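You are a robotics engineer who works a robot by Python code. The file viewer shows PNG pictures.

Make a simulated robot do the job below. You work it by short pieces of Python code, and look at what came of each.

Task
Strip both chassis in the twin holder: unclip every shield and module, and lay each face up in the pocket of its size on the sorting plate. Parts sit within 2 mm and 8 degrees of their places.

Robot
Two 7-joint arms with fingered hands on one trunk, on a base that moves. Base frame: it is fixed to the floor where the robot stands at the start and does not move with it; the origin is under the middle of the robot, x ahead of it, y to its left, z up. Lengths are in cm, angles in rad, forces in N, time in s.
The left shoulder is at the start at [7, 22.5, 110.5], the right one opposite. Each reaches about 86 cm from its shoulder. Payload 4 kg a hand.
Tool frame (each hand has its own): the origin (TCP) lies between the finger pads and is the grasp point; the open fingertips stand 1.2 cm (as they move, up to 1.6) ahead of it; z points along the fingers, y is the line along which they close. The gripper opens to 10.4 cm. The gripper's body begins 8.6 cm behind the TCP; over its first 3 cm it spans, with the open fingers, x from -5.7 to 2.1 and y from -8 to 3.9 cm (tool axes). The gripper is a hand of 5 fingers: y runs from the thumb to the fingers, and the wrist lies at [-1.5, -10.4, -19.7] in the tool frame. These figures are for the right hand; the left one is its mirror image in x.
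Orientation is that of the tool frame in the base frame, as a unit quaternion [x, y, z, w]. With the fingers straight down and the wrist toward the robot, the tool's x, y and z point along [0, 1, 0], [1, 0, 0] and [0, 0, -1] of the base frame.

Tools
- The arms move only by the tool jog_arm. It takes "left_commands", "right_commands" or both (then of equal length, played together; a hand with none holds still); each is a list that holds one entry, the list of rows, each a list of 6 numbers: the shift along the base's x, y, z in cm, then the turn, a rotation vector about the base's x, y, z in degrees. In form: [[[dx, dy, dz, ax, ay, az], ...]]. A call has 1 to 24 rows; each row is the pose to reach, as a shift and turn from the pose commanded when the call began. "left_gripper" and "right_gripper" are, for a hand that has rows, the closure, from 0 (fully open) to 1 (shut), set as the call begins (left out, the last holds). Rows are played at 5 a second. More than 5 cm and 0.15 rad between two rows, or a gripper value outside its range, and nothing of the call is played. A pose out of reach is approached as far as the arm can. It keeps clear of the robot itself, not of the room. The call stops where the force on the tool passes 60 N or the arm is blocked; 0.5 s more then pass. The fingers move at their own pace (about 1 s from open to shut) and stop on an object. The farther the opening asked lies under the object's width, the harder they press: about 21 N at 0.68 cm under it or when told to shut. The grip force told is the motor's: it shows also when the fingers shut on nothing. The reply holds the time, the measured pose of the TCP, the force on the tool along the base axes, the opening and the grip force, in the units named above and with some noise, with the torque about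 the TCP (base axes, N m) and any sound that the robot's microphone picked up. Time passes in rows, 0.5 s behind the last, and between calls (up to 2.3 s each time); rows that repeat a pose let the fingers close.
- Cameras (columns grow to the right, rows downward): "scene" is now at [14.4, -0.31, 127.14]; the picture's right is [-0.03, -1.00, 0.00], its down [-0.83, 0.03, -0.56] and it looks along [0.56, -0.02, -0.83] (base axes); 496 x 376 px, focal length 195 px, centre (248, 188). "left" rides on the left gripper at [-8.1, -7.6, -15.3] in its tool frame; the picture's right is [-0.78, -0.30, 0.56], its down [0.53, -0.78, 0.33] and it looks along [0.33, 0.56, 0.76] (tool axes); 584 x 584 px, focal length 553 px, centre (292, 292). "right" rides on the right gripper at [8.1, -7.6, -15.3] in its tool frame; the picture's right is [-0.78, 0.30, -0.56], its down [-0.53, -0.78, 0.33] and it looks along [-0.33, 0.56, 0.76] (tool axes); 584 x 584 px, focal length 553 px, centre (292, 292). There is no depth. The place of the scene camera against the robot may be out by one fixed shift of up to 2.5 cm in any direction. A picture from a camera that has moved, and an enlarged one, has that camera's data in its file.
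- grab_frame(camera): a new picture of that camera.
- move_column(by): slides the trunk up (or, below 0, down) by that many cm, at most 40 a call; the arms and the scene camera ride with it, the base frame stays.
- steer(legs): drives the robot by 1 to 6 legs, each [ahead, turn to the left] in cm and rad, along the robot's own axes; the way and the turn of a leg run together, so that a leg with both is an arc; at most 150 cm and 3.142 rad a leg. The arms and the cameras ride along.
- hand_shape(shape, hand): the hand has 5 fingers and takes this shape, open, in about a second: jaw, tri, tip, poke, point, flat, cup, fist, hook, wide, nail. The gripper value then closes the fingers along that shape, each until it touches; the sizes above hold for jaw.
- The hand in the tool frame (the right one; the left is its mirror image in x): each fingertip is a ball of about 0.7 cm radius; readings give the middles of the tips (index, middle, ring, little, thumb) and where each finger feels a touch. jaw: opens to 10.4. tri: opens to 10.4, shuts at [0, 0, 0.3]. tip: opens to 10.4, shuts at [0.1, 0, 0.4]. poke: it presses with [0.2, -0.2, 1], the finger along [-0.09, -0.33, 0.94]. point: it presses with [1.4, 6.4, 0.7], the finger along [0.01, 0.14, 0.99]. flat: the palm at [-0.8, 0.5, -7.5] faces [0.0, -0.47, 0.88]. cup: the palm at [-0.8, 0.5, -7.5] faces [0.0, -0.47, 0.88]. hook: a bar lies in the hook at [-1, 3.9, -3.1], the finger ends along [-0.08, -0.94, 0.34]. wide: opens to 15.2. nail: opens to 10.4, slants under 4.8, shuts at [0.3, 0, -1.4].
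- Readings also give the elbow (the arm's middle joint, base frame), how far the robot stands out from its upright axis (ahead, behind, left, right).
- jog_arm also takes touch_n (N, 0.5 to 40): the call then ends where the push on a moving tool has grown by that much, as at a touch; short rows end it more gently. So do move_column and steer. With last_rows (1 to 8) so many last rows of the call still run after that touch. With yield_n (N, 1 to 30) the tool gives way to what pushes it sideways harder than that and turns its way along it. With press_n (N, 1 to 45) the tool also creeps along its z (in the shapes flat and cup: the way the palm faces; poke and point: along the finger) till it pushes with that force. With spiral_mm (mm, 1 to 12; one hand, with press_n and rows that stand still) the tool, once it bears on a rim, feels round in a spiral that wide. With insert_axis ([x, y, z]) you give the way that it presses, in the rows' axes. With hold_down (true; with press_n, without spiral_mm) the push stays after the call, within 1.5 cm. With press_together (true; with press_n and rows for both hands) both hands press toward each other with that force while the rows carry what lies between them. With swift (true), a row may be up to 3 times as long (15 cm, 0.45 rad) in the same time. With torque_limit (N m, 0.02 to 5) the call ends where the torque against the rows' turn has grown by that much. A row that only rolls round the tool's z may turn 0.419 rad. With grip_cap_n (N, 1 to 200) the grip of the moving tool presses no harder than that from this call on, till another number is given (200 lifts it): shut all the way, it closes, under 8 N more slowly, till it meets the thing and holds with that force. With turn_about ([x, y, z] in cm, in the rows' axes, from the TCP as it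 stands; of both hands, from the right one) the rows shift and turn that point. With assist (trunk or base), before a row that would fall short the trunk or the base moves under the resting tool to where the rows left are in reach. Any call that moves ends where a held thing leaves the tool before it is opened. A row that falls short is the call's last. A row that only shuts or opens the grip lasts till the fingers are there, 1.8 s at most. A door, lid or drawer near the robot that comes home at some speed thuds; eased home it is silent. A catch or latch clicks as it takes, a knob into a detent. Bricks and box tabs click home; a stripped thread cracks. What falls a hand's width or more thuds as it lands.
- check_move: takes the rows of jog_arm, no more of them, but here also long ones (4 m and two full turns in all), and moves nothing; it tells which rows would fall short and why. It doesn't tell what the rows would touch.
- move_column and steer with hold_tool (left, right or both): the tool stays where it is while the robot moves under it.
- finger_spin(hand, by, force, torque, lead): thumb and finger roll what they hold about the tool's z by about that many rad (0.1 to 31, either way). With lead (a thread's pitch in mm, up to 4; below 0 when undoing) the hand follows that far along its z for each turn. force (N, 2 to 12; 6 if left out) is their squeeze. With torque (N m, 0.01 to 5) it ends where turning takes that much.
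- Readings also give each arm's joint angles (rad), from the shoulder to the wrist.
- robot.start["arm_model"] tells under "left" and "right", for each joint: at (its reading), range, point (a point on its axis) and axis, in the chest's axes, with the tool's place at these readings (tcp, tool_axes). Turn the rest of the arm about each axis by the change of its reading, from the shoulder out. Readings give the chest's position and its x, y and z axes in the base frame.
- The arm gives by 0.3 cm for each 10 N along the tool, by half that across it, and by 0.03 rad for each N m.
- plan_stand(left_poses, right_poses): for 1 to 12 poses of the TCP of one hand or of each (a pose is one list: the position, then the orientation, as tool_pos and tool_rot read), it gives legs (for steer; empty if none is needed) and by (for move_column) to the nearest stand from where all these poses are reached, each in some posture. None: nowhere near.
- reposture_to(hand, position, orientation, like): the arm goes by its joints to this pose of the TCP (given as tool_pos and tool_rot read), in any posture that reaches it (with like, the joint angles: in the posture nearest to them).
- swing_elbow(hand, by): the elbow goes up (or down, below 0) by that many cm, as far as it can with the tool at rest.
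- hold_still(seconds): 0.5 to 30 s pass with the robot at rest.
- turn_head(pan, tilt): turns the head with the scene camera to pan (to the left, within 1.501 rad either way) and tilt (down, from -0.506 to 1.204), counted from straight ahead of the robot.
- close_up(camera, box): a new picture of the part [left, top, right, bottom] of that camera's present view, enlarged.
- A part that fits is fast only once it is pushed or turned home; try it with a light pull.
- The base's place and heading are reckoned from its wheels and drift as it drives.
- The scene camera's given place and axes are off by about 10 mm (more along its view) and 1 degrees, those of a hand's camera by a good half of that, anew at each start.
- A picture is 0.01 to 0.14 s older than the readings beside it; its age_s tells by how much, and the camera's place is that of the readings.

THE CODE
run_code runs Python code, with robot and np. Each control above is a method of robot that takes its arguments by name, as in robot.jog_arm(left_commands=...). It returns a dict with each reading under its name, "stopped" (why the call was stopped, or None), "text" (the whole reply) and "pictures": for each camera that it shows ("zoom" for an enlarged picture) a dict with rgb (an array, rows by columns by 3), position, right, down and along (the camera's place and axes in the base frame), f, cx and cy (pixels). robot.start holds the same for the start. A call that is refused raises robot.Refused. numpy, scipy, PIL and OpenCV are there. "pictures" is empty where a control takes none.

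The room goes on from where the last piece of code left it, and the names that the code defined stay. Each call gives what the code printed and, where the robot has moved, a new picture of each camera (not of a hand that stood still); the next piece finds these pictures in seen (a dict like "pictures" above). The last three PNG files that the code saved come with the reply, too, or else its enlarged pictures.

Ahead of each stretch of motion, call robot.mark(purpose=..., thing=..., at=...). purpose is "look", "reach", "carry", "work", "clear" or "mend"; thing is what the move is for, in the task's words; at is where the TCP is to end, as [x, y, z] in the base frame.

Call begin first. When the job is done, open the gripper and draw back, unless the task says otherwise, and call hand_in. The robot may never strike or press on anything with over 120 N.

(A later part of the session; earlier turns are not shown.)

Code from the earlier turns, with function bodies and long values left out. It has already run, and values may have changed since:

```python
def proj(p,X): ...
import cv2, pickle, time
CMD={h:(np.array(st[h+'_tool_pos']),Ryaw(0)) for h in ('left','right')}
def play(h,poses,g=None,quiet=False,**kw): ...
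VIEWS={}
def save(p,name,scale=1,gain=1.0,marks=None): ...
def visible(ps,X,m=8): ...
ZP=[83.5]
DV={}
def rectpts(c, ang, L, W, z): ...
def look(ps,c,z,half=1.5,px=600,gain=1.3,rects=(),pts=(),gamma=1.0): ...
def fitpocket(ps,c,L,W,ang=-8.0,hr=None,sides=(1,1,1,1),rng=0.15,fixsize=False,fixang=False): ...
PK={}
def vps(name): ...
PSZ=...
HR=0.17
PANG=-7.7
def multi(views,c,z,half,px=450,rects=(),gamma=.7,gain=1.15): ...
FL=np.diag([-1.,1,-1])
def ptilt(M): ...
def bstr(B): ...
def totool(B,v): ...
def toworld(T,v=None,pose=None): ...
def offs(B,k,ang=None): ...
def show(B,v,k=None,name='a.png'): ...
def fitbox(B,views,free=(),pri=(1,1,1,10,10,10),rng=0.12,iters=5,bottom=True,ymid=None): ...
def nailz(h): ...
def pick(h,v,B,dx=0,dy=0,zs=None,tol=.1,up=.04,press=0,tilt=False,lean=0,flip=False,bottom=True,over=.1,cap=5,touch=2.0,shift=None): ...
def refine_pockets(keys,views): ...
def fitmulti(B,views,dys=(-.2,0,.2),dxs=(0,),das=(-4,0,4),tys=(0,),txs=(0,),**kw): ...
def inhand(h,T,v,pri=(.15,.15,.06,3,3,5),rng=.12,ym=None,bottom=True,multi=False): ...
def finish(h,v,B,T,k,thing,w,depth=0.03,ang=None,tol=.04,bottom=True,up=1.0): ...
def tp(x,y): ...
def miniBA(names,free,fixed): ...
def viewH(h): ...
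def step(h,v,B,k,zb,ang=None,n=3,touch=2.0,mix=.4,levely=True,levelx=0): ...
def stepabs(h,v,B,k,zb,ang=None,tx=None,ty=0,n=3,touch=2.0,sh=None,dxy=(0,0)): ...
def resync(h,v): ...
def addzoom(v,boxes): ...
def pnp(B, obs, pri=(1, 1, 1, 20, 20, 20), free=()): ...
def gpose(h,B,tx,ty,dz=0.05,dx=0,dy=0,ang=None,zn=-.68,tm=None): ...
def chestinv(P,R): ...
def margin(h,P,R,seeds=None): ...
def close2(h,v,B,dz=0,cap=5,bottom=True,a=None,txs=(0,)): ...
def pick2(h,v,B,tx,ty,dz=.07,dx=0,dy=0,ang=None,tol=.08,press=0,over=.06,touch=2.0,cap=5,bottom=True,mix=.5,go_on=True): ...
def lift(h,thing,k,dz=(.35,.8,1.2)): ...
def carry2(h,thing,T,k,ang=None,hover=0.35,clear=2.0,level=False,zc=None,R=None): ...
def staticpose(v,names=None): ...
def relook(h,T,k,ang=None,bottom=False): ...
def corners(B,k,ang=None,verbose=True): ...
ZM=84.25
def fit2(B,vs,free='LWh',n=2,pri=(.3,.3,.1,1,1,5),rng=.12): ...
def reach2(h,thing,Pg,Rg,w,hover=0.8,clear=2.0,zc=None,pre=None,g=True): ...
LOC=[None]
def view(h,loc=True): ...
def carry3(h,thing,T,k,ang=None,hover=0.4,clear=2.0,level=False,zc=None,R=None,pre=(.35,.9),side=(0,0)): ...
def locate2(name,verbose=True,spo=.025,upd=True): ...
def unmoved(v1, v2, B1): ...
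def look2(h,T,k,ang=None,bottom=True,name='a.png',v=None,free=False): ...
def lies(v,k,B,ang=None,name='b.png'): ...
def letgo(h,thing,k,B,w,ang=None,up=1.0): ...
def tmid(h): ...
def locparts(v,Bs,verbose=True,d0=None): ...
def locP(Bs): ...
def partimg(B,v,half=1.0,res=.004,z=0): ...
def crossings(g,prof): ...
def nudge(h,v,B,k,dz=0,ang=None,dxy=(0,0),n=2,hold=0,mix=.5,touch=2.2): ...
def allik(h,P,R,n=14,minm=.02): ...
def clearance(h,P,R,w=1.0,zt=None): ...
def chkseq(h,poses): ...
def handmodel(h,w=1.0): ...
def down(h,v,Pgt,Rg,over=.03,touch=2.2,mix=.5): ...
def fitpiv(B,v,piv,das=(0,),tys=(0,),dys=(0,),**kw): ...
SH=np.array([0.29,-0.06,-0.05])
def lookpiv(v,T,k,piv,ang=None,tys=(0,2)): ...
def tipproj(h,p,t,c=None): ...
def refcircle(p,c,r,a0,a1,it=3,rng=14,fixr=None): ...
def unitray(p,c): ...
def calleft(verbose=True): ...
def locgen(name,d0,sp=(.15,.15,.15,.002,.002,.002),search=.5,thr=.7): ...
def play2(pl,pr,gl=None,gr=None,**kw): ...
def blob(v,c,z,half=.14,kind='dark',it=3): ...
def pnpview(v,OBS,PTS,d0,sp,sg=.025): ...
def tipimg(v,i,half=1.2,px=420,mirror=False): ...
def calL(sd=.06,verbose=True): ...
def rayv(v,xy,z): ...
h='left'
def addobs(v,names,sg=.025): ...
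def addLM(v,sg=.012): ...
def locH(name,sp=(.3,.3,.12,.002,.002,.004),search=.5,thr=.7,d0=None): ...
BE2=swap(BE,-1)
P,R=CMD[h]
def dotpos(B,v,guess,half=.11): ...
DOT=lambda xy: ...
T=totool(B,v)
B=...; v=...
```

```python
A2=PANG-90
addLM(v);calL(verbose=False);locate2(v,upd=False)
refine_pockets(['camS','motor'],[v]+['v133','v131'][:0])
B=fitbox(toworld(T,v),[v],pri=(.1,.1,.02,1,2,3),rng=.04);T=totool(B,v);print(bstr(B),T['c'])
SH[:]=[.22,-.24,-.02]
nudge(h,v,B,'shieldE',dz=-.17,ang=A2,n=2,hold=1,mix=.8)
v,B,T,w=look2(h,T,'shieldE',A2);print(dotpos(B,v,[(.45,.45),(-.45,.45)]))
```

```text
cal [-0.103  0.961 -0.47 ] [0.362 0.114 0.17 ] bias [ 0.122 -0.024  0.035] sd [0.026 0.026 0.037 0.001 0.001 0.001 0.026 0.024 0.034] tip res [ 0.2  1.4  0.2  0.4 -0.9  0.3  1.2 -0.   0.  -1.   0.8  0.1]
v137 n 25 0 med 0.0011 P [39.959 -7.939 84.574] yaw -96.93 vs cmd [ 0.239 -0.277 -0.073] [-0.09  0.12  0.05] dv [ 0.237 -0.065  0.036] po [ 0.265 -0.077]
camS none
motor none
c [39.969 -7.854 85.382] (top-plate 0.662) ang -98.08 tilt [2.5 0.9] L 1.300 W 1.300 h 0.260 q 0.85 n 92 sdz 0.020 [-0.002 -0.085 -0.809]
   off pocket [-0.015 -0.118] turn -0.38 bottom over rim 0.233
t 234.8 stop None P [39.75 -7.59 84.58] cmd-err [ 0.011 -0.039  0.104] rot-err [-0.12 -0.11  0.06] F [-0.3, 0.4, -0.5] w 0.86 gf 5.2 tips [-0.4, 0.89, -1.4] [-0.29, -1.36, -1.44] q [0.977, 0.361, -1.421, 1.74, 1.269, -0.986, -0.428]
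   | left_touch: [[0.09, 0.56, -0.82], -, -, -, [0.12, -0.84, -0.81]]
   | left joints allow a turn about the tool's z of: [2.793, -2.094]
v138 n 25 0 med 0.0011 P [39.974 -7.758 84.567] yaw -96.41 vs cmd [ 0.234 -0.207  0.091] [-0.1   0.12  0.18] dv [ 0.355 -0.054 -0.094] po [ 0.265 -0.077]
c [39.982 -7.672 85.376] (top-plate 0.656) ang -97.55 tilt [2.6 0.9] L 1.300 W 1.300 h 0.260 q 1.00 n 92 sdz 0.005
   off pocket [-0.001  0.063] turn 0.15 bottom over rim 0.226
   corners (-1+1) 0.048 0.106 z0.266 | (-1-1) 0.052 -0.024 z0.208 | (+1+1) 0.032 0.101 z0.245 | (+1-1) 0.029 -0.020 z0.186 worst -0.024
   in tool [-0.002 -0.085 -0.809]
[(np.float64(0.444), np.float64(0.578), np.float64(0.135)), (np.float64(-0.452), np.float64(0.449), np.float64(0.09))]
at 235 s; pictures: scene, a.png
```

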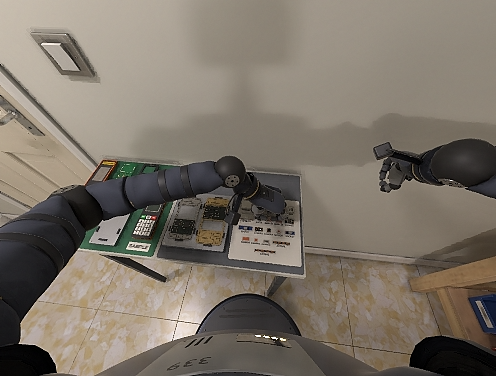

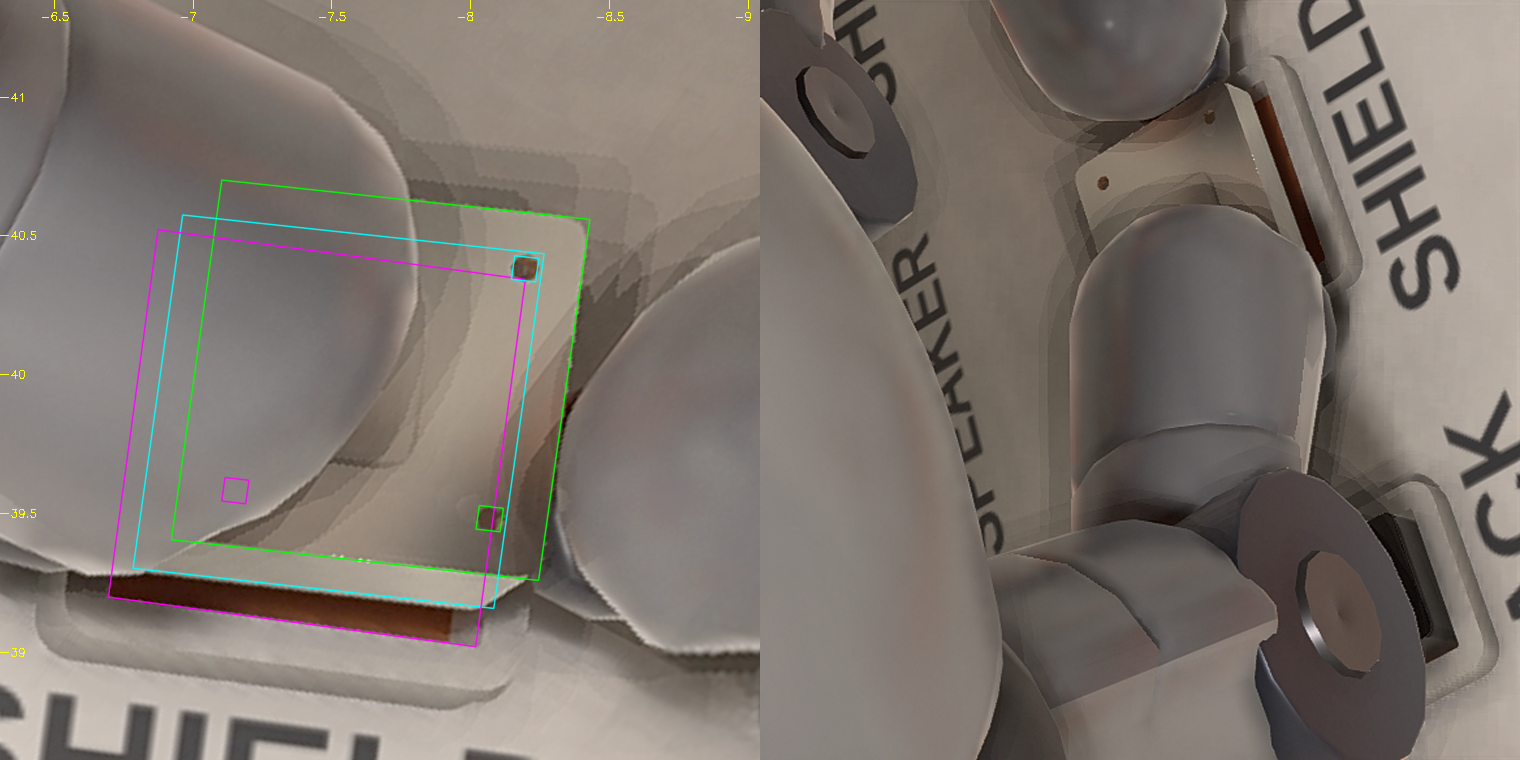

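```python
SH[:]=[.23,-.22,.1]
nudge(h,v,B,'shieldE',dz=-.17,ang=A2,n=2,hold=1,mix=.8)
v,B,T,w=look2(h,T,'shieldE',A2)
```

```text
off pocket [-0.001  0.063] turn 0.15 bottom over rim 0.226
t 235.8 stop None P [39.72 -7.62 84.3 ] cmd-err [-0.021 -0.008 -0.006] rot-err [-0.11  0.01  0.06] F [-0.3, -0.1, -0.3] w 0.86 gf 5.5 tips [-0.4, 0.89, -1.4] [-0.29, -1.36, -1.44] q [0.974, 0.36, -1.422, 1.737, 1.267, -0.983, -0.431]
   | left_touch: [[0.12, 0.46, -0.76], -, -, -, [0.1, -0.81, -0.79]]
   | left joints allow a turn about the tool's z of: [2.793, -2.094]
v139 n 25 0 med 0.0011 P [39.956 -7.78  84.349] yaw -96.42 vs cmd [ 0.214 -0.169  0.043] [-0.08  0.13  0.18] dv [ 0.299 -0.16   0.074] po [ 0.265 -0.077]
c [39.965 -7.695 85.159] (top-plate 0.439) ang -97.56 tilt [2.6 0.9] L 1.300 W 1.300 h 0.260 q 1.00 n 92 sdz 0.005
   off pocket [-0.019  0.04 ] turn 0.14 bottom over rim 0.009
   corners (-1+1) 0.063 0.080 z0.048 | (-1-1) 0.066 0.001 z-0.010 | (+1+1) 0.017 0.076 z0.027 | (+1-1) 0.014 0.005 z-0.031 worst 0.001
   in tool [-0.002 -0.085 -0.809]
at 236 s; pictures: scene, a.png
```

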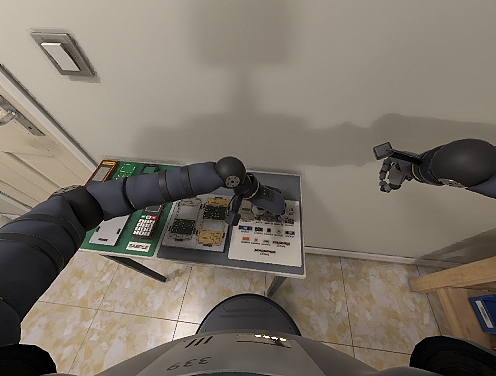

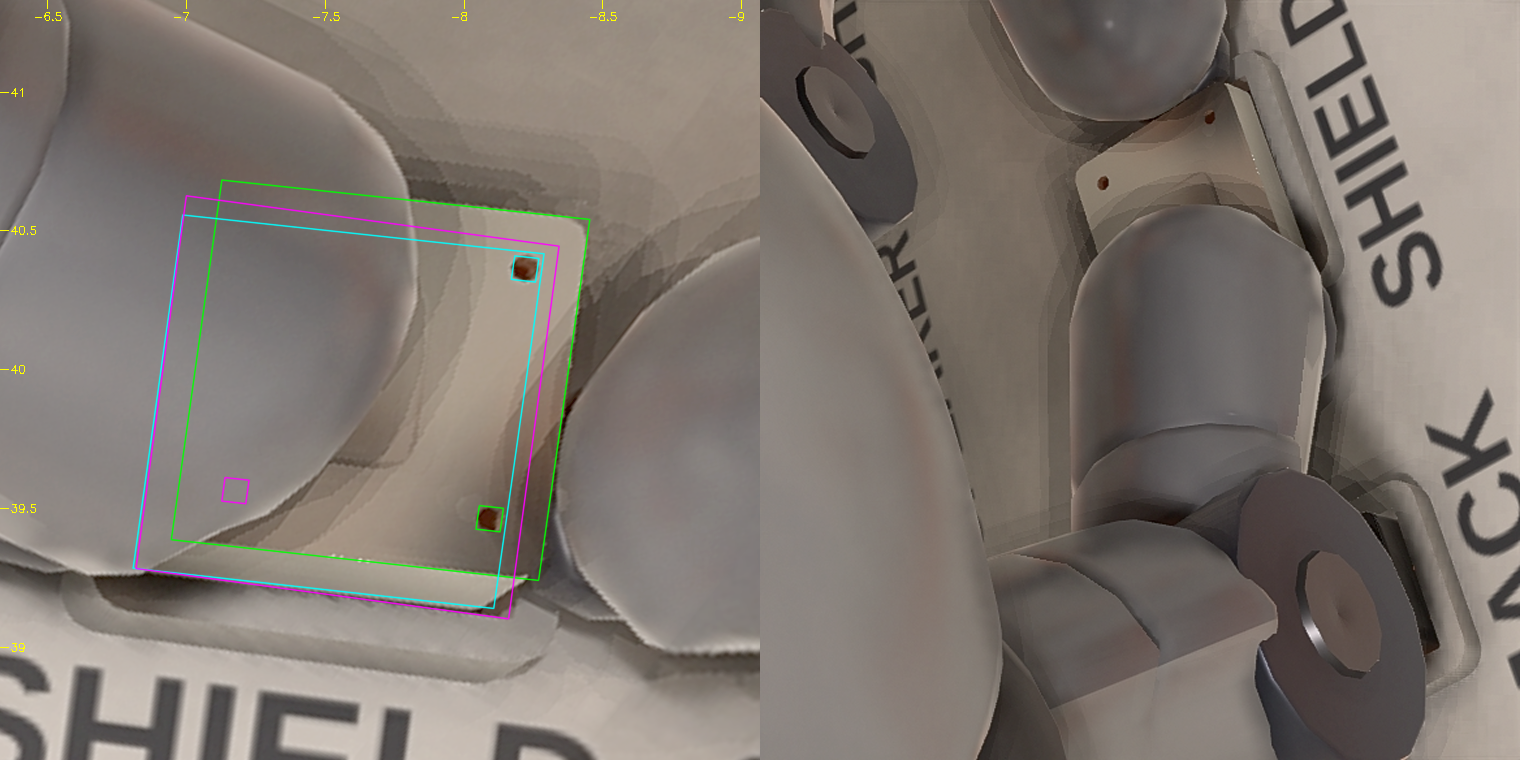

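```python
nudge(h,v,B,'shieldE',dz=-.11,ang=A2,n=3,hold=1,mix=1)
v,B,T,w=look2(h,T,'shieldE',A2)
```

```text
off pocket [-0.019  0.04 ] turn 0.14 bottom over rim 0.009
t 236.8 stop None P [39.73 -7.74 84.23] cmd-err [-0.031 -0.088  0.034] rot-err [-0.11  0.01  0.06] F [0.2, -0.4, -0.5] w 0.86 gf 5.5 tips [-0.4, 0.89, -1.4] [-0.29, -1.36, -1.44] q [0.972, 0.36, -1.422, 1.735, 1.264, -0.983, -0.431]
   | left_touch: [[-0.04, 0.46, -0.82], -, -, -, [0.06, -0.83, -0.75]]
   | left joints allow a turn about the tool's z of: [2.793, -2.094]
v140 n 25 0 med 0.0011 P [39.896 -7.813 84.247] yaw -96.41 vs cmd [ 0.136 -0.161  0.05 ] [-0.07  0.12  0.18] dv [ 0.356 -0.125  0.029] po [ 0.265 -0.077]
c [39.906 -7.725 85.055] (top-plate 0.335) ang -97.41 tilt [2.5 0.7] L 1.300 W 1.300 h 0.260 q 0.97 n 76 sdz 0.005
   off pocket [-0.079  0.01 ] turn 0.29 bottom over rim -0.094
   corners (-1+1) 0.117 0.044 z-0.057 | (-1-1) 0.123 0.038 z-0.115 | (+1+1) -0.036 0.036 z-0.074 | (+1-1) -0.043 0.045 z-0.131 worst -0.013
   in tool [-0.002 -0.087 -0.809]
at 237 s; pictures: scene, a.png
```

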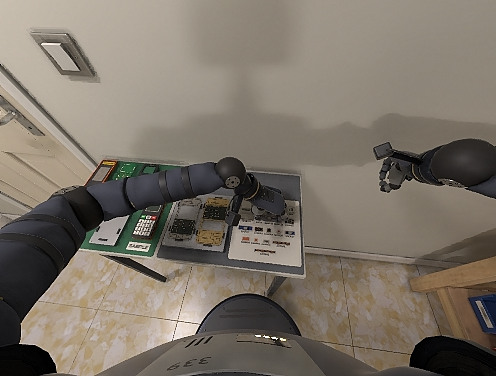

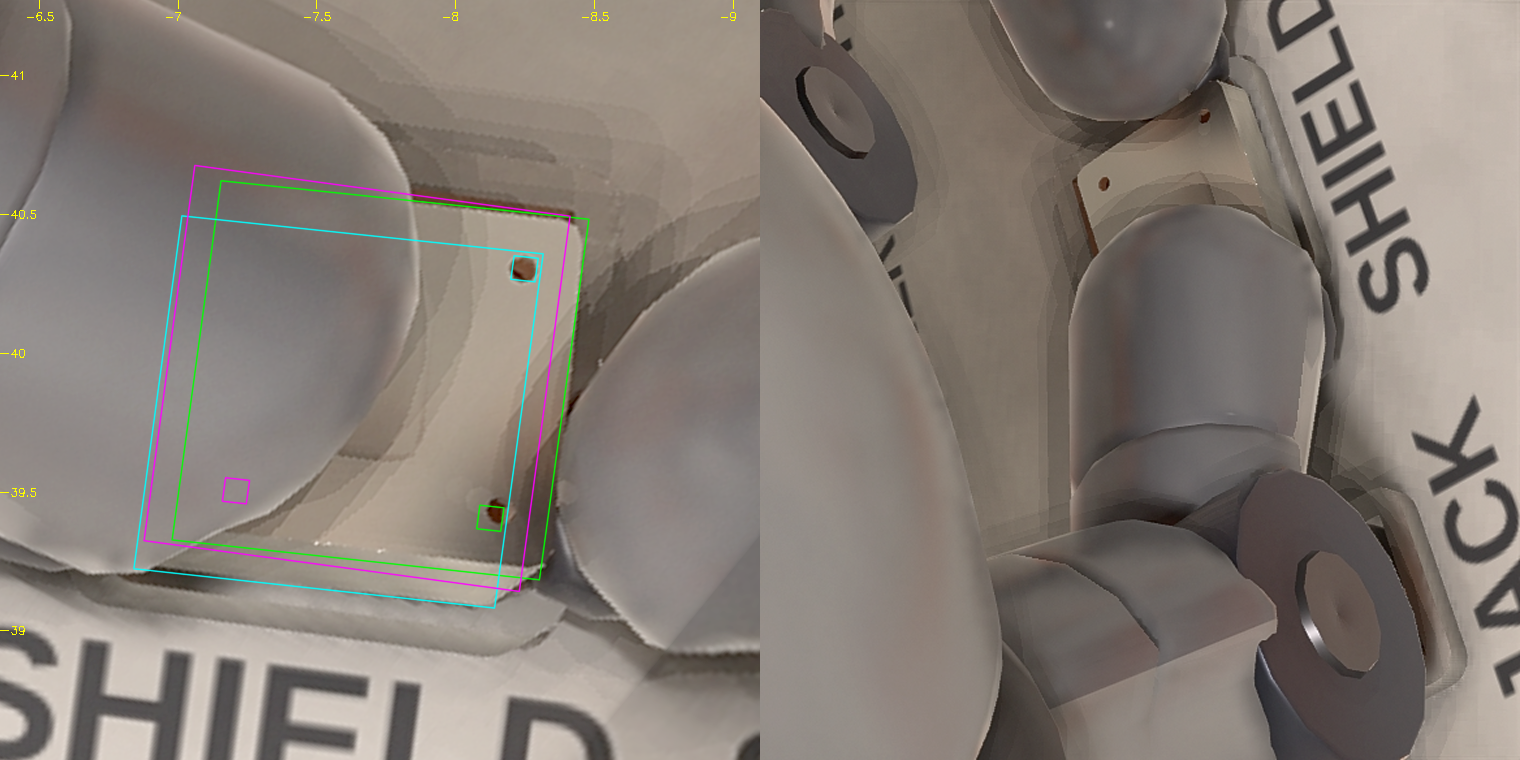

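```python
B=fitpiv(toworld(T,v),v,np.array([0,0,-.1]),das=(-1,0,1),tys=(0,-4,-8),pri=(.05,.05,.015,1,3,2),rng=.04);print(bstr(B));T=totool(B,v);print(T['c'])
offs(B,'shieldE',A2);w=corners(B,'shieldE',A2);show(B,v,'shieldE')
```

```text
c [39.918 -7.737 85.058] (top-plate 0.338) ang -97.58 tilt [ 2.6 -3.2] L 1.300 W 1.300 h 0.260 q 0.94 n 82 sdz 0.015
[ 0.012 -0.076 -0.812]
   off pocket [-0.085  0.   ] turn 0.12 bottom over rim -0.091
   corners (-1+1) 0.124 0.029 z-0.098 | (-1-1) 0.126 0.052 z-0.157 | (+1+1) -0.042 0.030 z-0.025 | (+1-1) -0.044 0.051 z-0.084 worst -0.042
at 237 s; pictures: a.png
```

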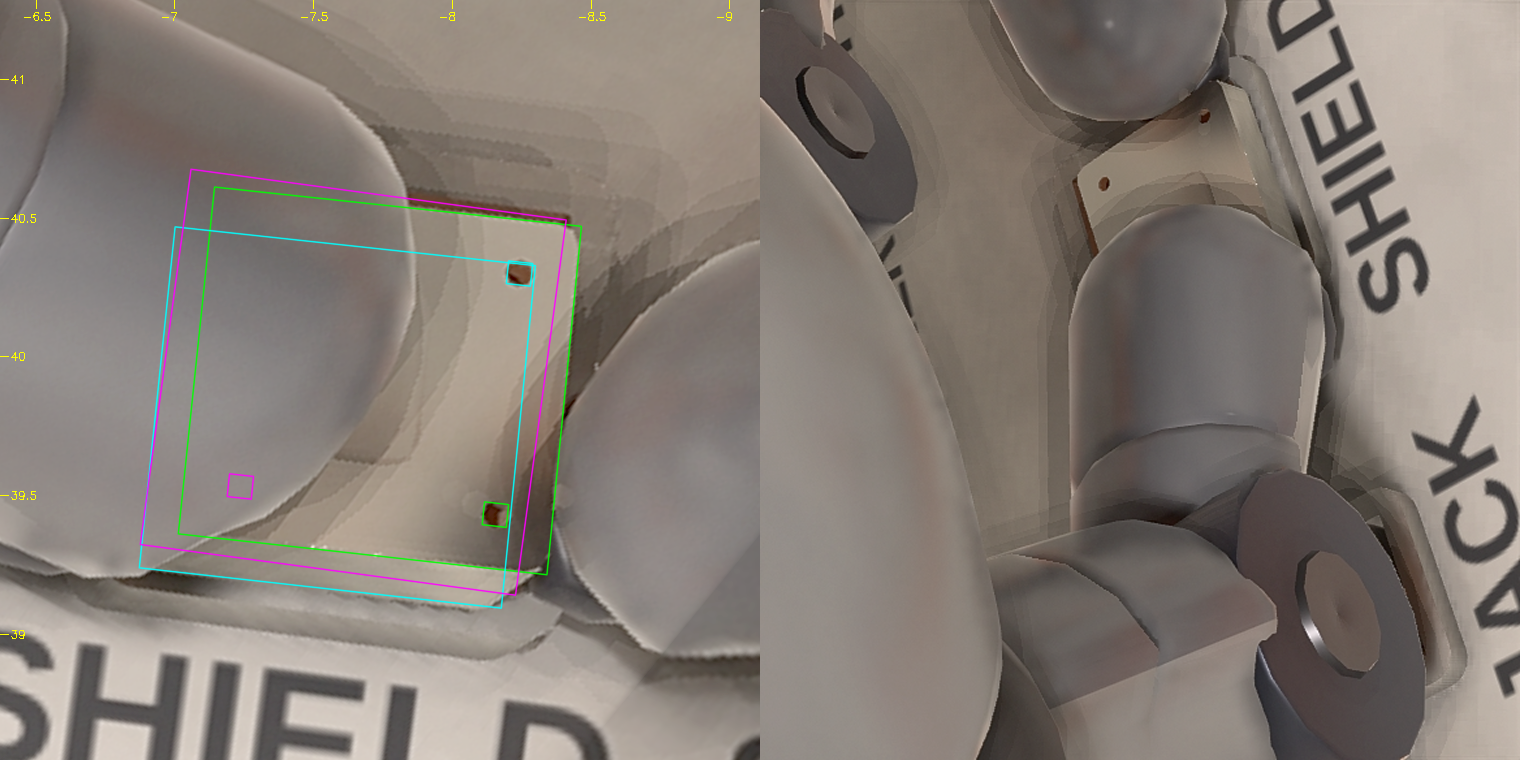

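```python
nudge(h,v,B,'shieldE',dz=0,ang=A2,n=2,hold=1,mix=1,dxy=(.03,-.025))
v=view(h);B,T,w=lookpiv(v,T,'shieldE',np.array([0,0,-.1]),A2,tys=(0,3))
```

```text
off pocket [-0.085  0.   ] turn 0.12 bottom over rim -0.091
t 237.6 stop None P [39.79 -7.73 84.35] cmd-err [-0.085 -0.053  0.154] rot-err [-0.11  0.01  0.06] F [0.1, 0.5, 0.0] w 0.86 gf 5.2 tips [-0.4, 0.89, -1.4] [-0.29, -1.36, -1.44] q [0.974, 0.358, -1.421, 1.731, 1.269, -0.984, -0.435]
   | left_touch: [[0.06, 0.45, -0.73], -, -, -, [0.09, -0.88, -0.79]]
   | left joints allow a turn about the tool's z of: [2.793, -2.094]
v141 n 25 0 med 0.0010 P [40.077 -7.833 84.362] yaw -96.42 vs cmd [ 0.201 -0.156  0.165] [-0.1   0.11  0.17] dv [ 0.366 -0.109  0.091] po [ 0.265 -0.077]
c [40.084 -7.745 85.178] (top-plate 0.458) ang -97.65 tilt [2.6 0.5] L 1.300 W 1.300 h 0.260 q 0.90 n 91 sdz 0.019
[-0.004 -0.087 -0.816]
   off pocket [ 0.098 -0.01 ] turn 0.05 bottom over rim 0.028
   corners (-1+1) -0.059 0.045 z0.064 | (-1-1) -0.058 0.036 z0.004 | (+1+1) 0.139 0.044 z0.052 | (+1-1) 0.138 0.038 z-0.008 worst -0.059
at 238 s; pictures: scene, a.png
```

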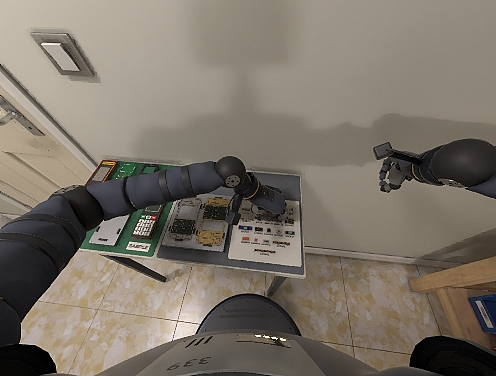

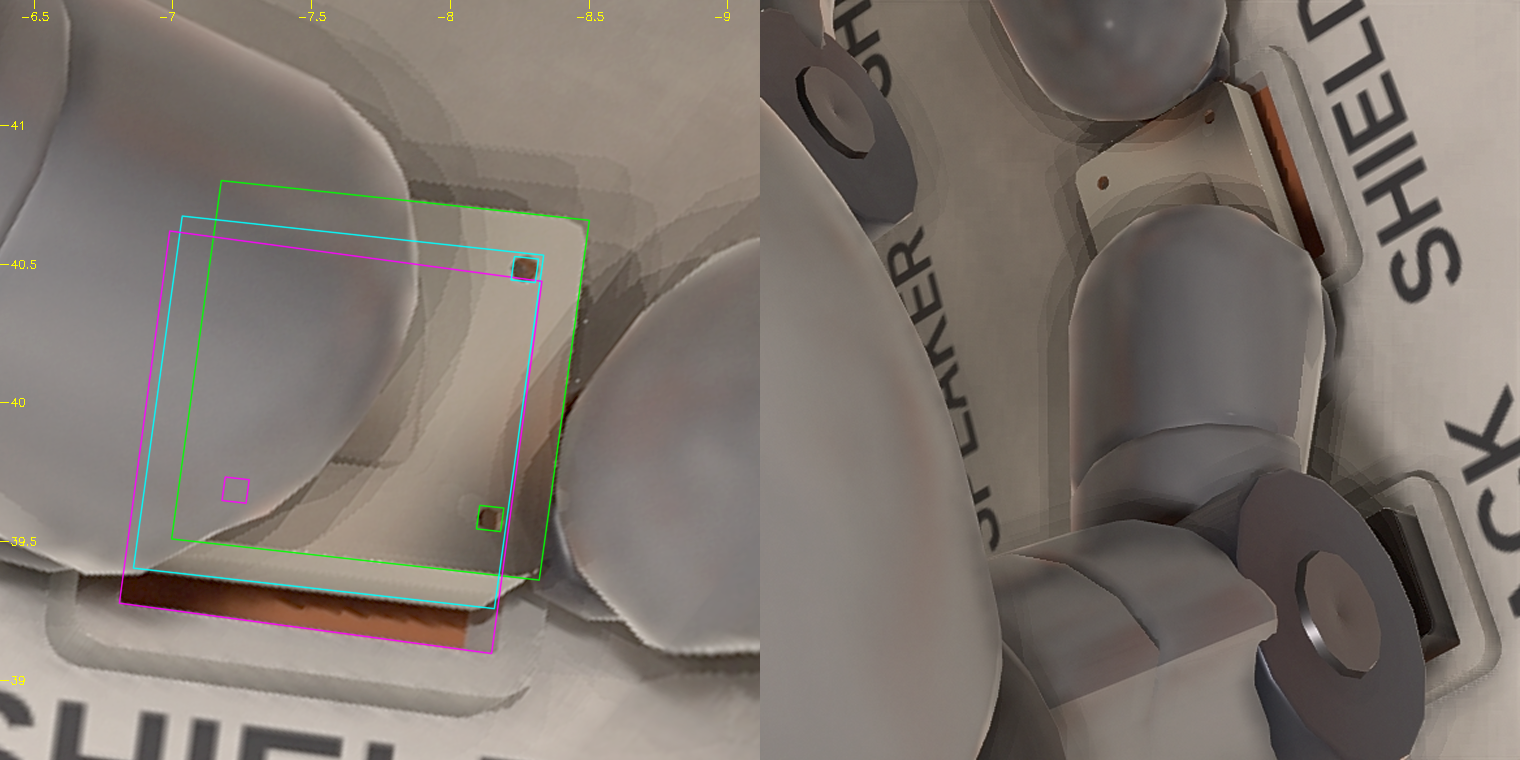

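```python
SH[:]=[.2,-.175,.07]
nudge(h,v,B,'shieldE',dz=-.045,ang=A2,n=2,hold=1,mix=0,dxy=(.02,-.02));print(CMD[h][0])
v=view(h);B,T,w=lookpiv(v,T,'shieldE',np.array([0,0,-.1]),A2,tys=(-4,0,4))
```

```text
off pocket [ 0.098 -0.01 ] turn 0.05 bottom over rim 0.028
t 238.4 stop None P [39.81 -7.72 84.22] cmd-err [ 0.012 -0.051  0.069] rot-err [-0.11  0.01  0.06] F [0.7, 0.0, -0.1] w 0.86 gf 5.2 tips [-0.4, 0.89, -1.4] [-0.29, -1.36, -1.44] q [0.972, 0.358, -1.422, 1.731, 1.265, -0.983, -0.433]
   | left_touch: [[0.08, 0.47, -0.87], -, -, -, [0.08, -0.76, -0.71]]
   | left joints allow a turn about the tool's z of: [2.793, -2.094]
[39.798 -7.669 84.151]
v142 n 25 0 med 0.0010 P [39.978 -7.847 84.239] yaw -96.43 vs cmd [ 0.179 -0.178  0.087] [-0.09  0.12  0.16] dv [ 0.341 -0.122 -0.029] po [ 0.265 -0.077]
c [39.991 -7.758 85.054] (top-plate 0.334) ang -98.11 tilt [2.6 0.8] L 1.300 W 1.300 h 0.260 q 0.98 n 92 sdz 0.019
[ 0.002 -0.088 -0.816]
   off pocket [ 0.006 -0.023] turn -0.41 bottom over rim -0.095
   corners (-1+1) 0.035 0.014 z-0.057 | (-1-1) 0.026 0.067 z-0.116 | (+1+1) 0.045 0.023 z-0.075 | (+1-1) 0.054 0.059 z-0.134 worst 0.014
at 238 s; pictures: scene, a.png
```

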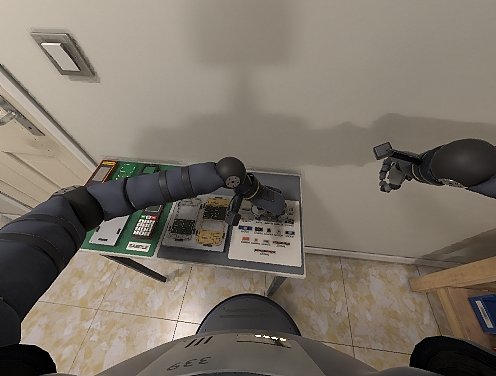

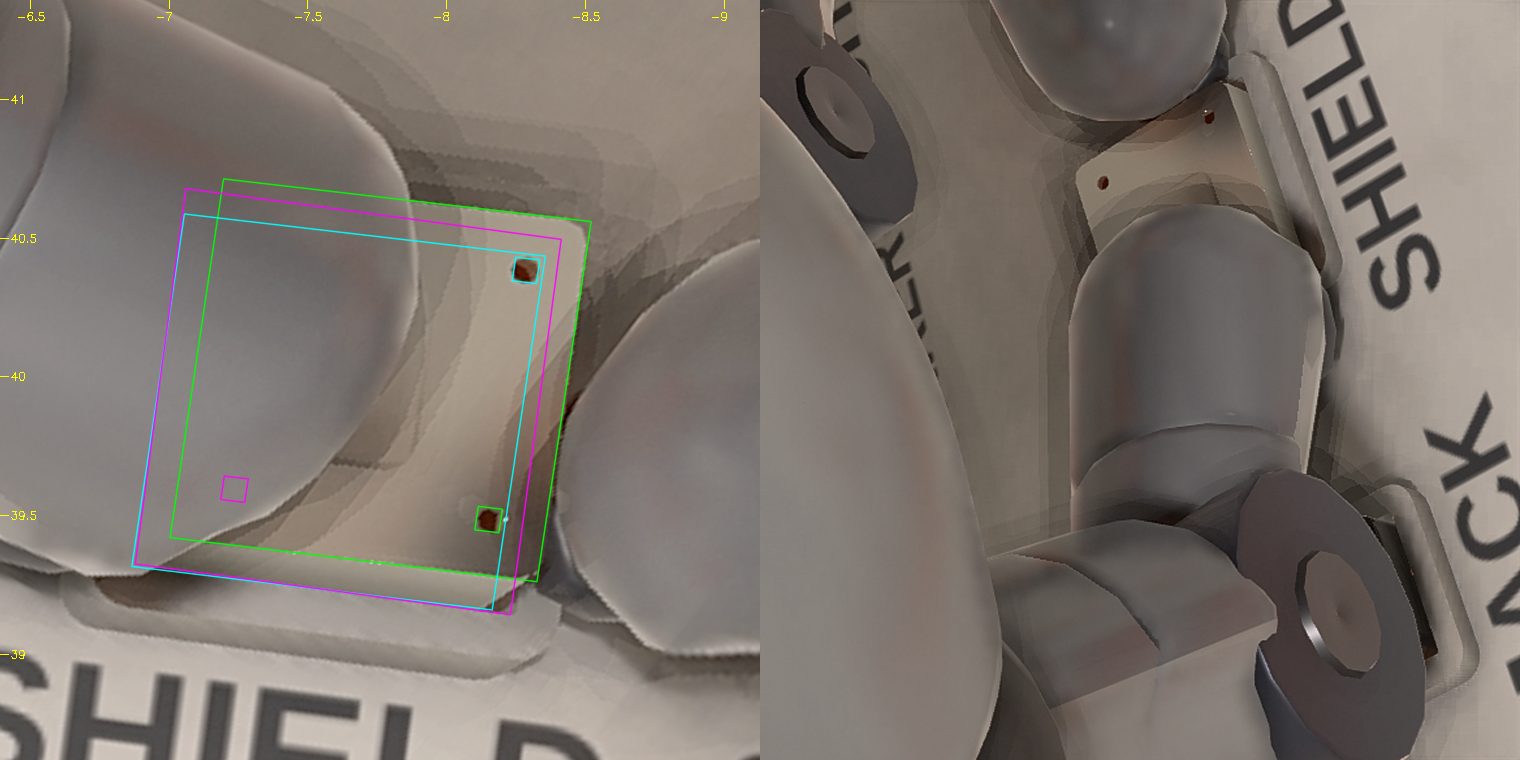

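```python
v=letgo(h,'small square shield','shieldE',B,1.45,ang=A2)
```

```text
t 240.3 stop None P [39.77 -7.75 85.07] cmd-err [-0.028 -0.081 -0.081] rot-err [-0.12 -0.11  0.06] F [-0.2, 0.4, -0.8] w 1.46 gf 0.0 tips [-0.23, 1.46, -1.38] [-0.35, -1.53, -1.53] q [0.984, 0.36, -1.414, 1.747, 1.272, -0.997, -0.421]
   | left joints allow a turn about the tool's z of: [2.793, -1.92]
v143 n 27 0 med 0.0009 P [39.971 -7.883 85.128] yaw -96.45 vs cmd [ 0.173 -0.214 -0.023] [-0.1   0.09  0.15] dv [ 0.328 -0.143  0.002] po [ 0.265 -0.077]
   1.00 n 78 c [39.962 -7.703 84.981] (top-plate 0.261) ang -97.61 tilt [0.3 0.2] L 1.300 W 1.300 
   0.92 n 75 c [39.937 -7.683 85.072] (top-plate 0.352) ang -96.79 tilt [-5.   1.8] L 1.300 W 1.30
   0.76 n 93 c [39.918 -7.83  85.069] (top-plate 0.349) ang -96.59 tilt [4.2 1.4] L 1.300 W 1.300 
   0.70 n 60 c [39.96  -7.822 85.065] (top-plate 0.345) ang -97.34 tilt [-0.9 -8.8] L 1.300 W 1.30
   0.90 n 86 c [39.957 -7.691 85.062] (top-plate 0.342) ang -97.75 tilt [0.1 7.8] L 1.300 W 1.300 
lies: c [39.962 -7.703 84.981] (top-plate 0.261) ang -97.61 tilt [0.3 0.2] L 1.300 W 1.300 h 0.260 q 1.00 n 78 sdz 0.020
   corners (-1+1) 0.068 0.080 z-0.164 | (-1-1) 0.071 -0.000 z-0.170 | (+1+1) 0.012 0.078 z-0.168 | (+1-1) 0.009 0.002 z-0.175 worst 0.030
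at 240 s; pictures: scene, left, b.png
```

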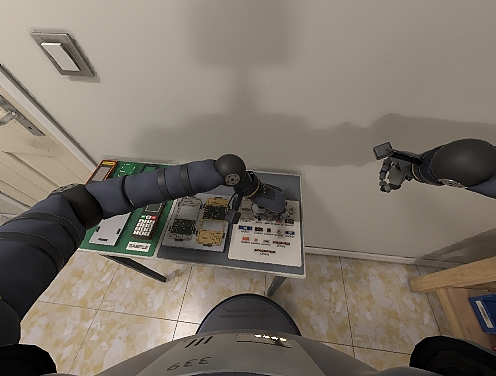

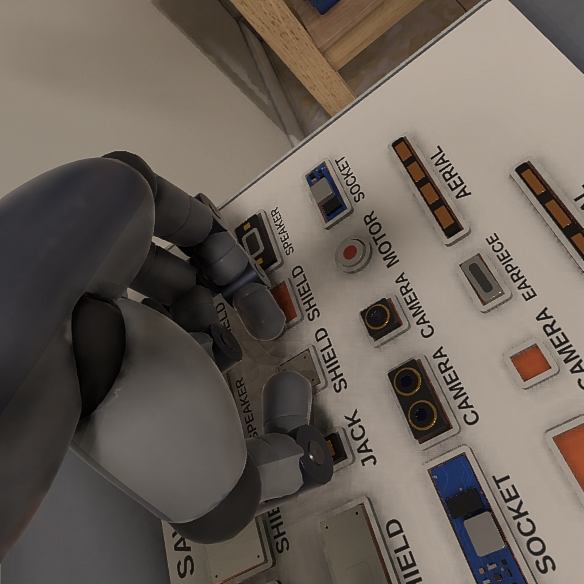

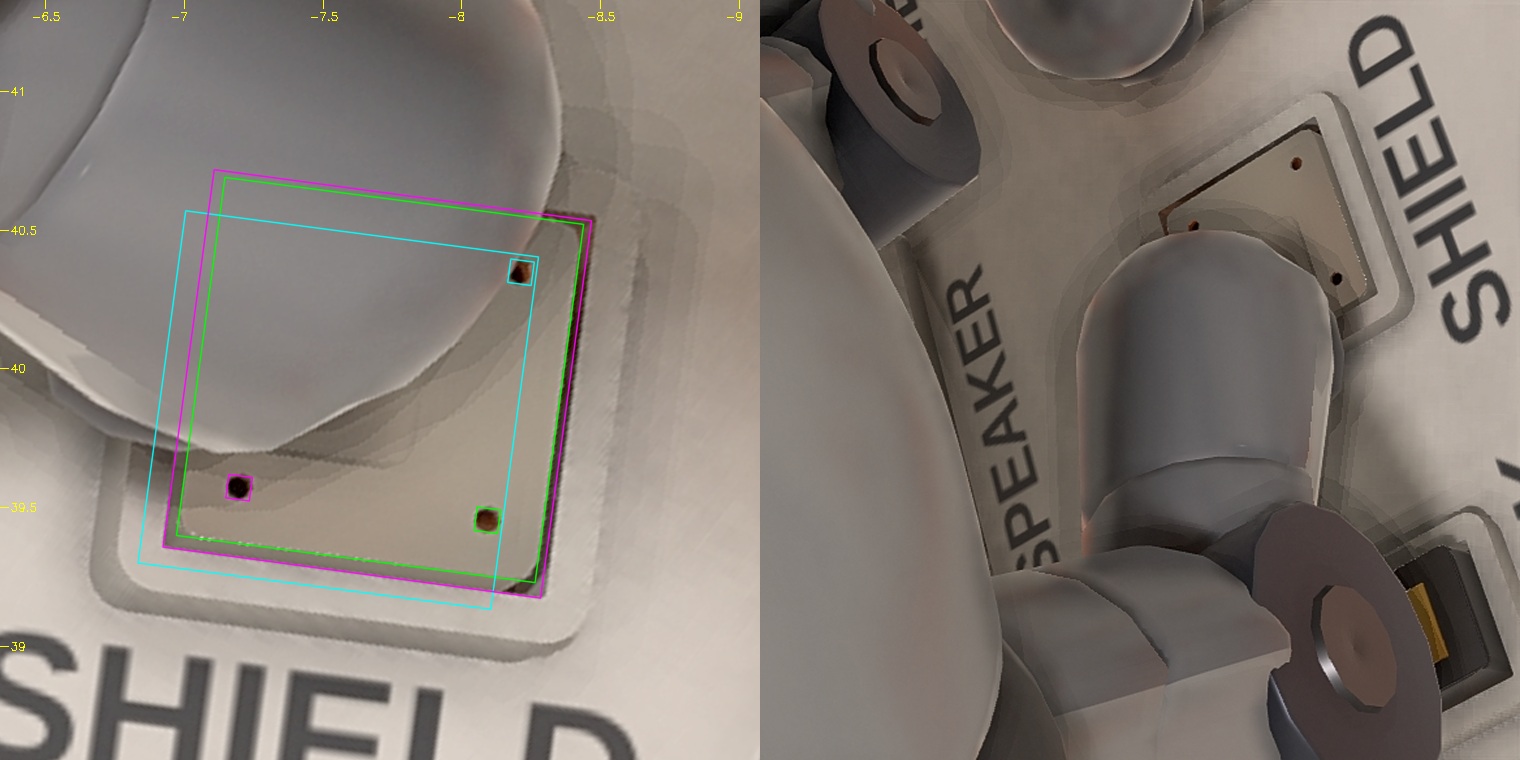

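```python
addzoom(v,[[475,305,584,414],[370,120,500,250]]);vE=v
for k in ('camS','motor','shieldF','shieldC'):
    L,W=PSZ[k]
    for vv in (v,'v137','v139','v141','v133','v130','v132','v134','sc4'):
        ps_=vps(vv);cs=rectpts(PK[k][0],PANG,L+.1,W+.1,ZP[0])
        if not all(visible(ps_,X) for X in cs):continue
        try:f=fitpocket(ps_,PK[k][0],L+.08,W+.08,ang=PANG,rng=.1);print(k,vv,f[0]-PK[k][0],np.round(f[1:],2))
        except Exception as e:pass
save(np.hstack([look(vps(v),PK[k][0],ZP[0]+HR,hf,600,gamma=.7,rects=[rectpts(PK[k][0],PANG,PSZ[k][0]+.08,PSZ[k][1]+.08,ZP[0]+HR)]) for k,hf in (('camS',1),('aerialS',2.7))]+[cv2.resize(VIEWS[v]['ps'][-1]['rgb'],(600,600))]),'a.png')
XM=np.array([53.2,10.5,ZM+.5]);cand=[]
def seenby(XE):
  cand=[]
  for k,V in VIEWS.items():
    try:ps=vps(k)
    except Exception:continue
    fs=[]
    for p in ps:
        d=XE-p['position']
        if d@p['along']<=0:continue
        uv=proj(p,XE);H_,W_=p['rgb'].shape[:2]
        if 15<uv[0]<W_-15 and 15<uv[1]<H_-15:fs.append(p['f']/np.linalg.norm(d))
    if fs:cand.append((round(max(fs)),k,ps[0]['position'].round(0).tolist()))
  return sorted(cand)[::-1]
print(seenby(XM)[:25])
```

```text
camS v143 [0.027 0.047] [-7.8   0.75  0.78  1.  ]
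camS v137 [0.024 0.05 ] [-7.75  0.75  0.78  1.  ]
camS v139 [0.026 0.053] [-7.78  0.76  0.78  1.  ]
camS v141 [0.026 0.053] [-7.86  0.76  0.78  0.99]
camS v134 [ 0.005 -0.022] [-8.4   0.74  0.77  0.66]
camS sc4 [0.015 0.012] [-8.24  0.68  0.78  1.  ]
motor v134 [-0.016 -0.067] [-7.92  1.87  0.88  0.69]
motor sc4 [-0.012 -0.047] [-7.53  1.78  0.88  0.98]
shieldF v143 [0.    0.001] [-7.53  1.68  1.28  1.  ]
shieldF v137 [ 0.005 -0.001] [-7.81  1.68  1.28  1.  ]
shieldF v139 [-0.019  0.004] [-5.12  1.68  1.29  1.  ]
shieldF v141 [ 0.    -0.005] [-7.92  1.67  1.28  1.  ]
shieldF v133 [-0.002  0.019] [-7.64  1.69  1.29  1.  ]
shieldF v130 [-0.005  0.019] [-7.75  1.69  1.28  0.96]
shieldF v132 [-0.036 -0.011] [-7.43  1.69  1.3   0.93]
shieldF v134 [ 0.012 -0.078] [-8.18  1.63  1.27  0.5 ]
shieldF sc4 [-0.     0.004] [-7.56  1.68  1.28  0.97]
shieldC v143 [ 0.181 -0.015] [18.83  2.38  1.89  0.91]
shieldC v141 [ 0.003 -0.   ] [-4.11  2.38  1.98  1.  ]
shieldC v133 [0.005 0.016] [-7.65  2.39  1.98  1.  ]
shieldC v130 [0.006 0.016] [-7.68  2.39  1.98  1.  ]
shieldC v132 [ 0.004 -0.011] [-7.54  2.4   1.99  1.  ]
shieldC v134 [ 0.038 -0.073] [-7.74  2.34  1.97  0.46]
shieldC sc4 [0.01  0.004] [-7.57  2.38  1.98  0.93]
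[(148, 'v118', [50.0, 13.0, 101.0]), (94, 'v119', [50.0, 13.0, 100.0]), (93, 'v120', [50.0, 13.0, 100.0]), (88, 'v121', [50.0, 13.0, 101.0]), (77, 'v90', [39.0, 9.0, 100.0]), (76, 'v89', [39.0, 9.0, 100.0]), (74, 'v93', [39.0, 9.0, 101.0]), (63, 'v113', [37.0, 1.0, 102.0]), (62, 'v92', [39.0, 9.0, 100.0]), (36, 'sc5', [15.0, -2.0, 139.0]), (26, 'v91', [39.0, 8.0, 100.0]), (23, 'sc3', [15.0, -2.0, 139.0]), (20, 'sc4', [15.0, -2.0, 138.0]), (20, 'sA', [14.0, -1.0, 127.0]), (19, 'v63', [29.0, 16.0, 101.0]), (19, 'v62', [29.0, 16.0, 101.0]), (19, 'v61', [29.0, 16.0, 101.0]), (18, 'v60', [29.0, 16.0, 102.0]), (17, 'sC', [14.0, -1.0, 139.0]), (17, 'sB', [14.0, -1.0, 139.0]), (16, 'v41', [24.0, 0.0, 100.0]), (16, 'v40', [24.0, 0.0, 100.0]), (16, 'v39', [24.0, 0.0, 100.0]), (16, 'v38', [24.0, 1.0, 100.0]), (16, 'v37', [24.0, 0.0, 101.0])]
at 240 s; pictures: a.png
```

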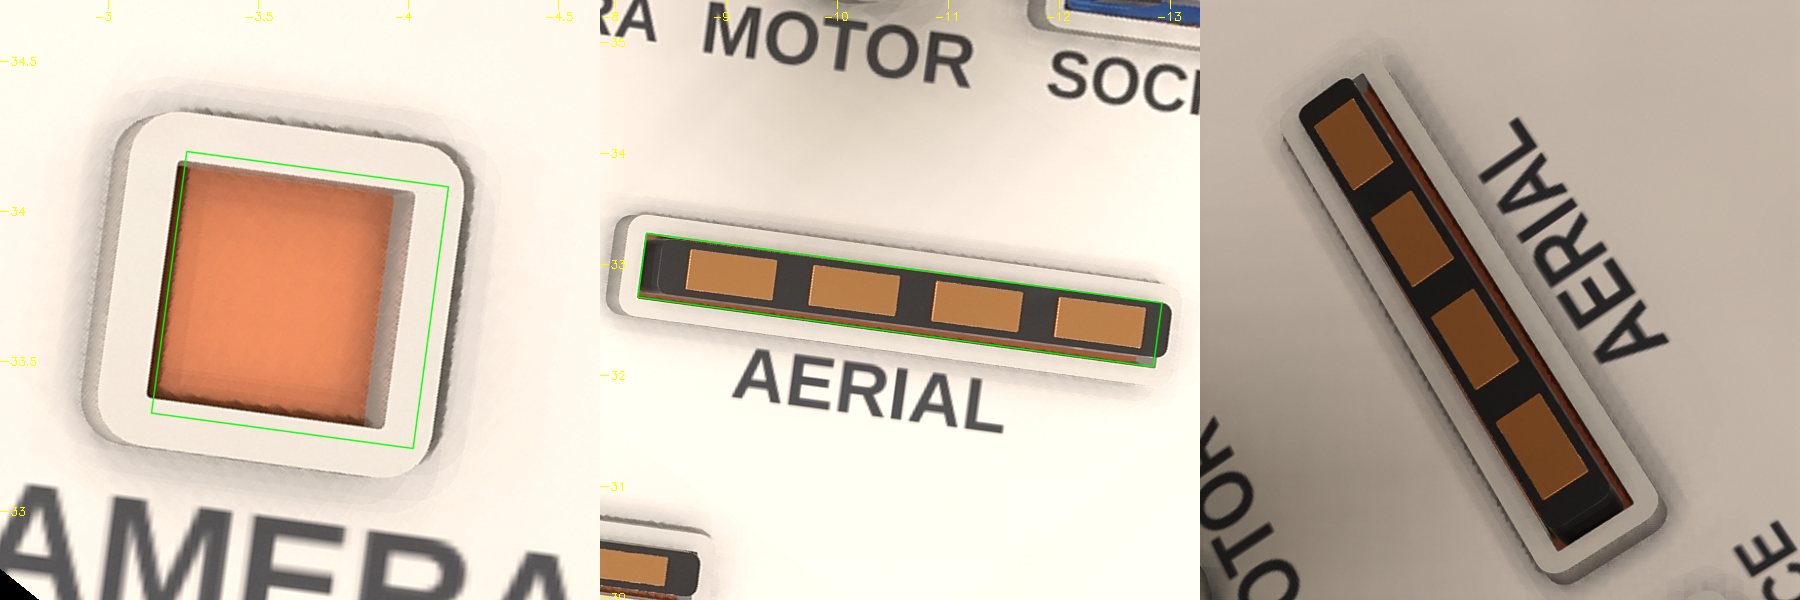

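```python
PSZ['camS']=(.7,.7);PK['camS']=(np.array([33.731,-3.579]),)+PK['camS'][1:]
for k in ('v118','v119','v89','v93','v113'):print(k,DV[k].round(3))
vs=['v118','v119','v89','v93','v113','sc5']
save(np.vstack([multi(vs[:3],XM[:2],XM[2],1.6,600),multi(vs[3:6],XM[:2],XM[2],1.6,600)]),'a.png')
```

```text
v118 [ 0.354 -0.07  -0.044  0.     0.     0.   ]
v119 [ 0.254 -0.131  0.042  0.     0.     0.   ]
v89 [ 0.247 -0.08   0.041  0.    -0.     0.002]
v93 [ 0.326 -0.091  0.068  0.    -0.001  0.001]
v113 [ 0.316 -0.102 -0.019  0.    -0.     0.001]
at 240 s; pictures: a.png
```

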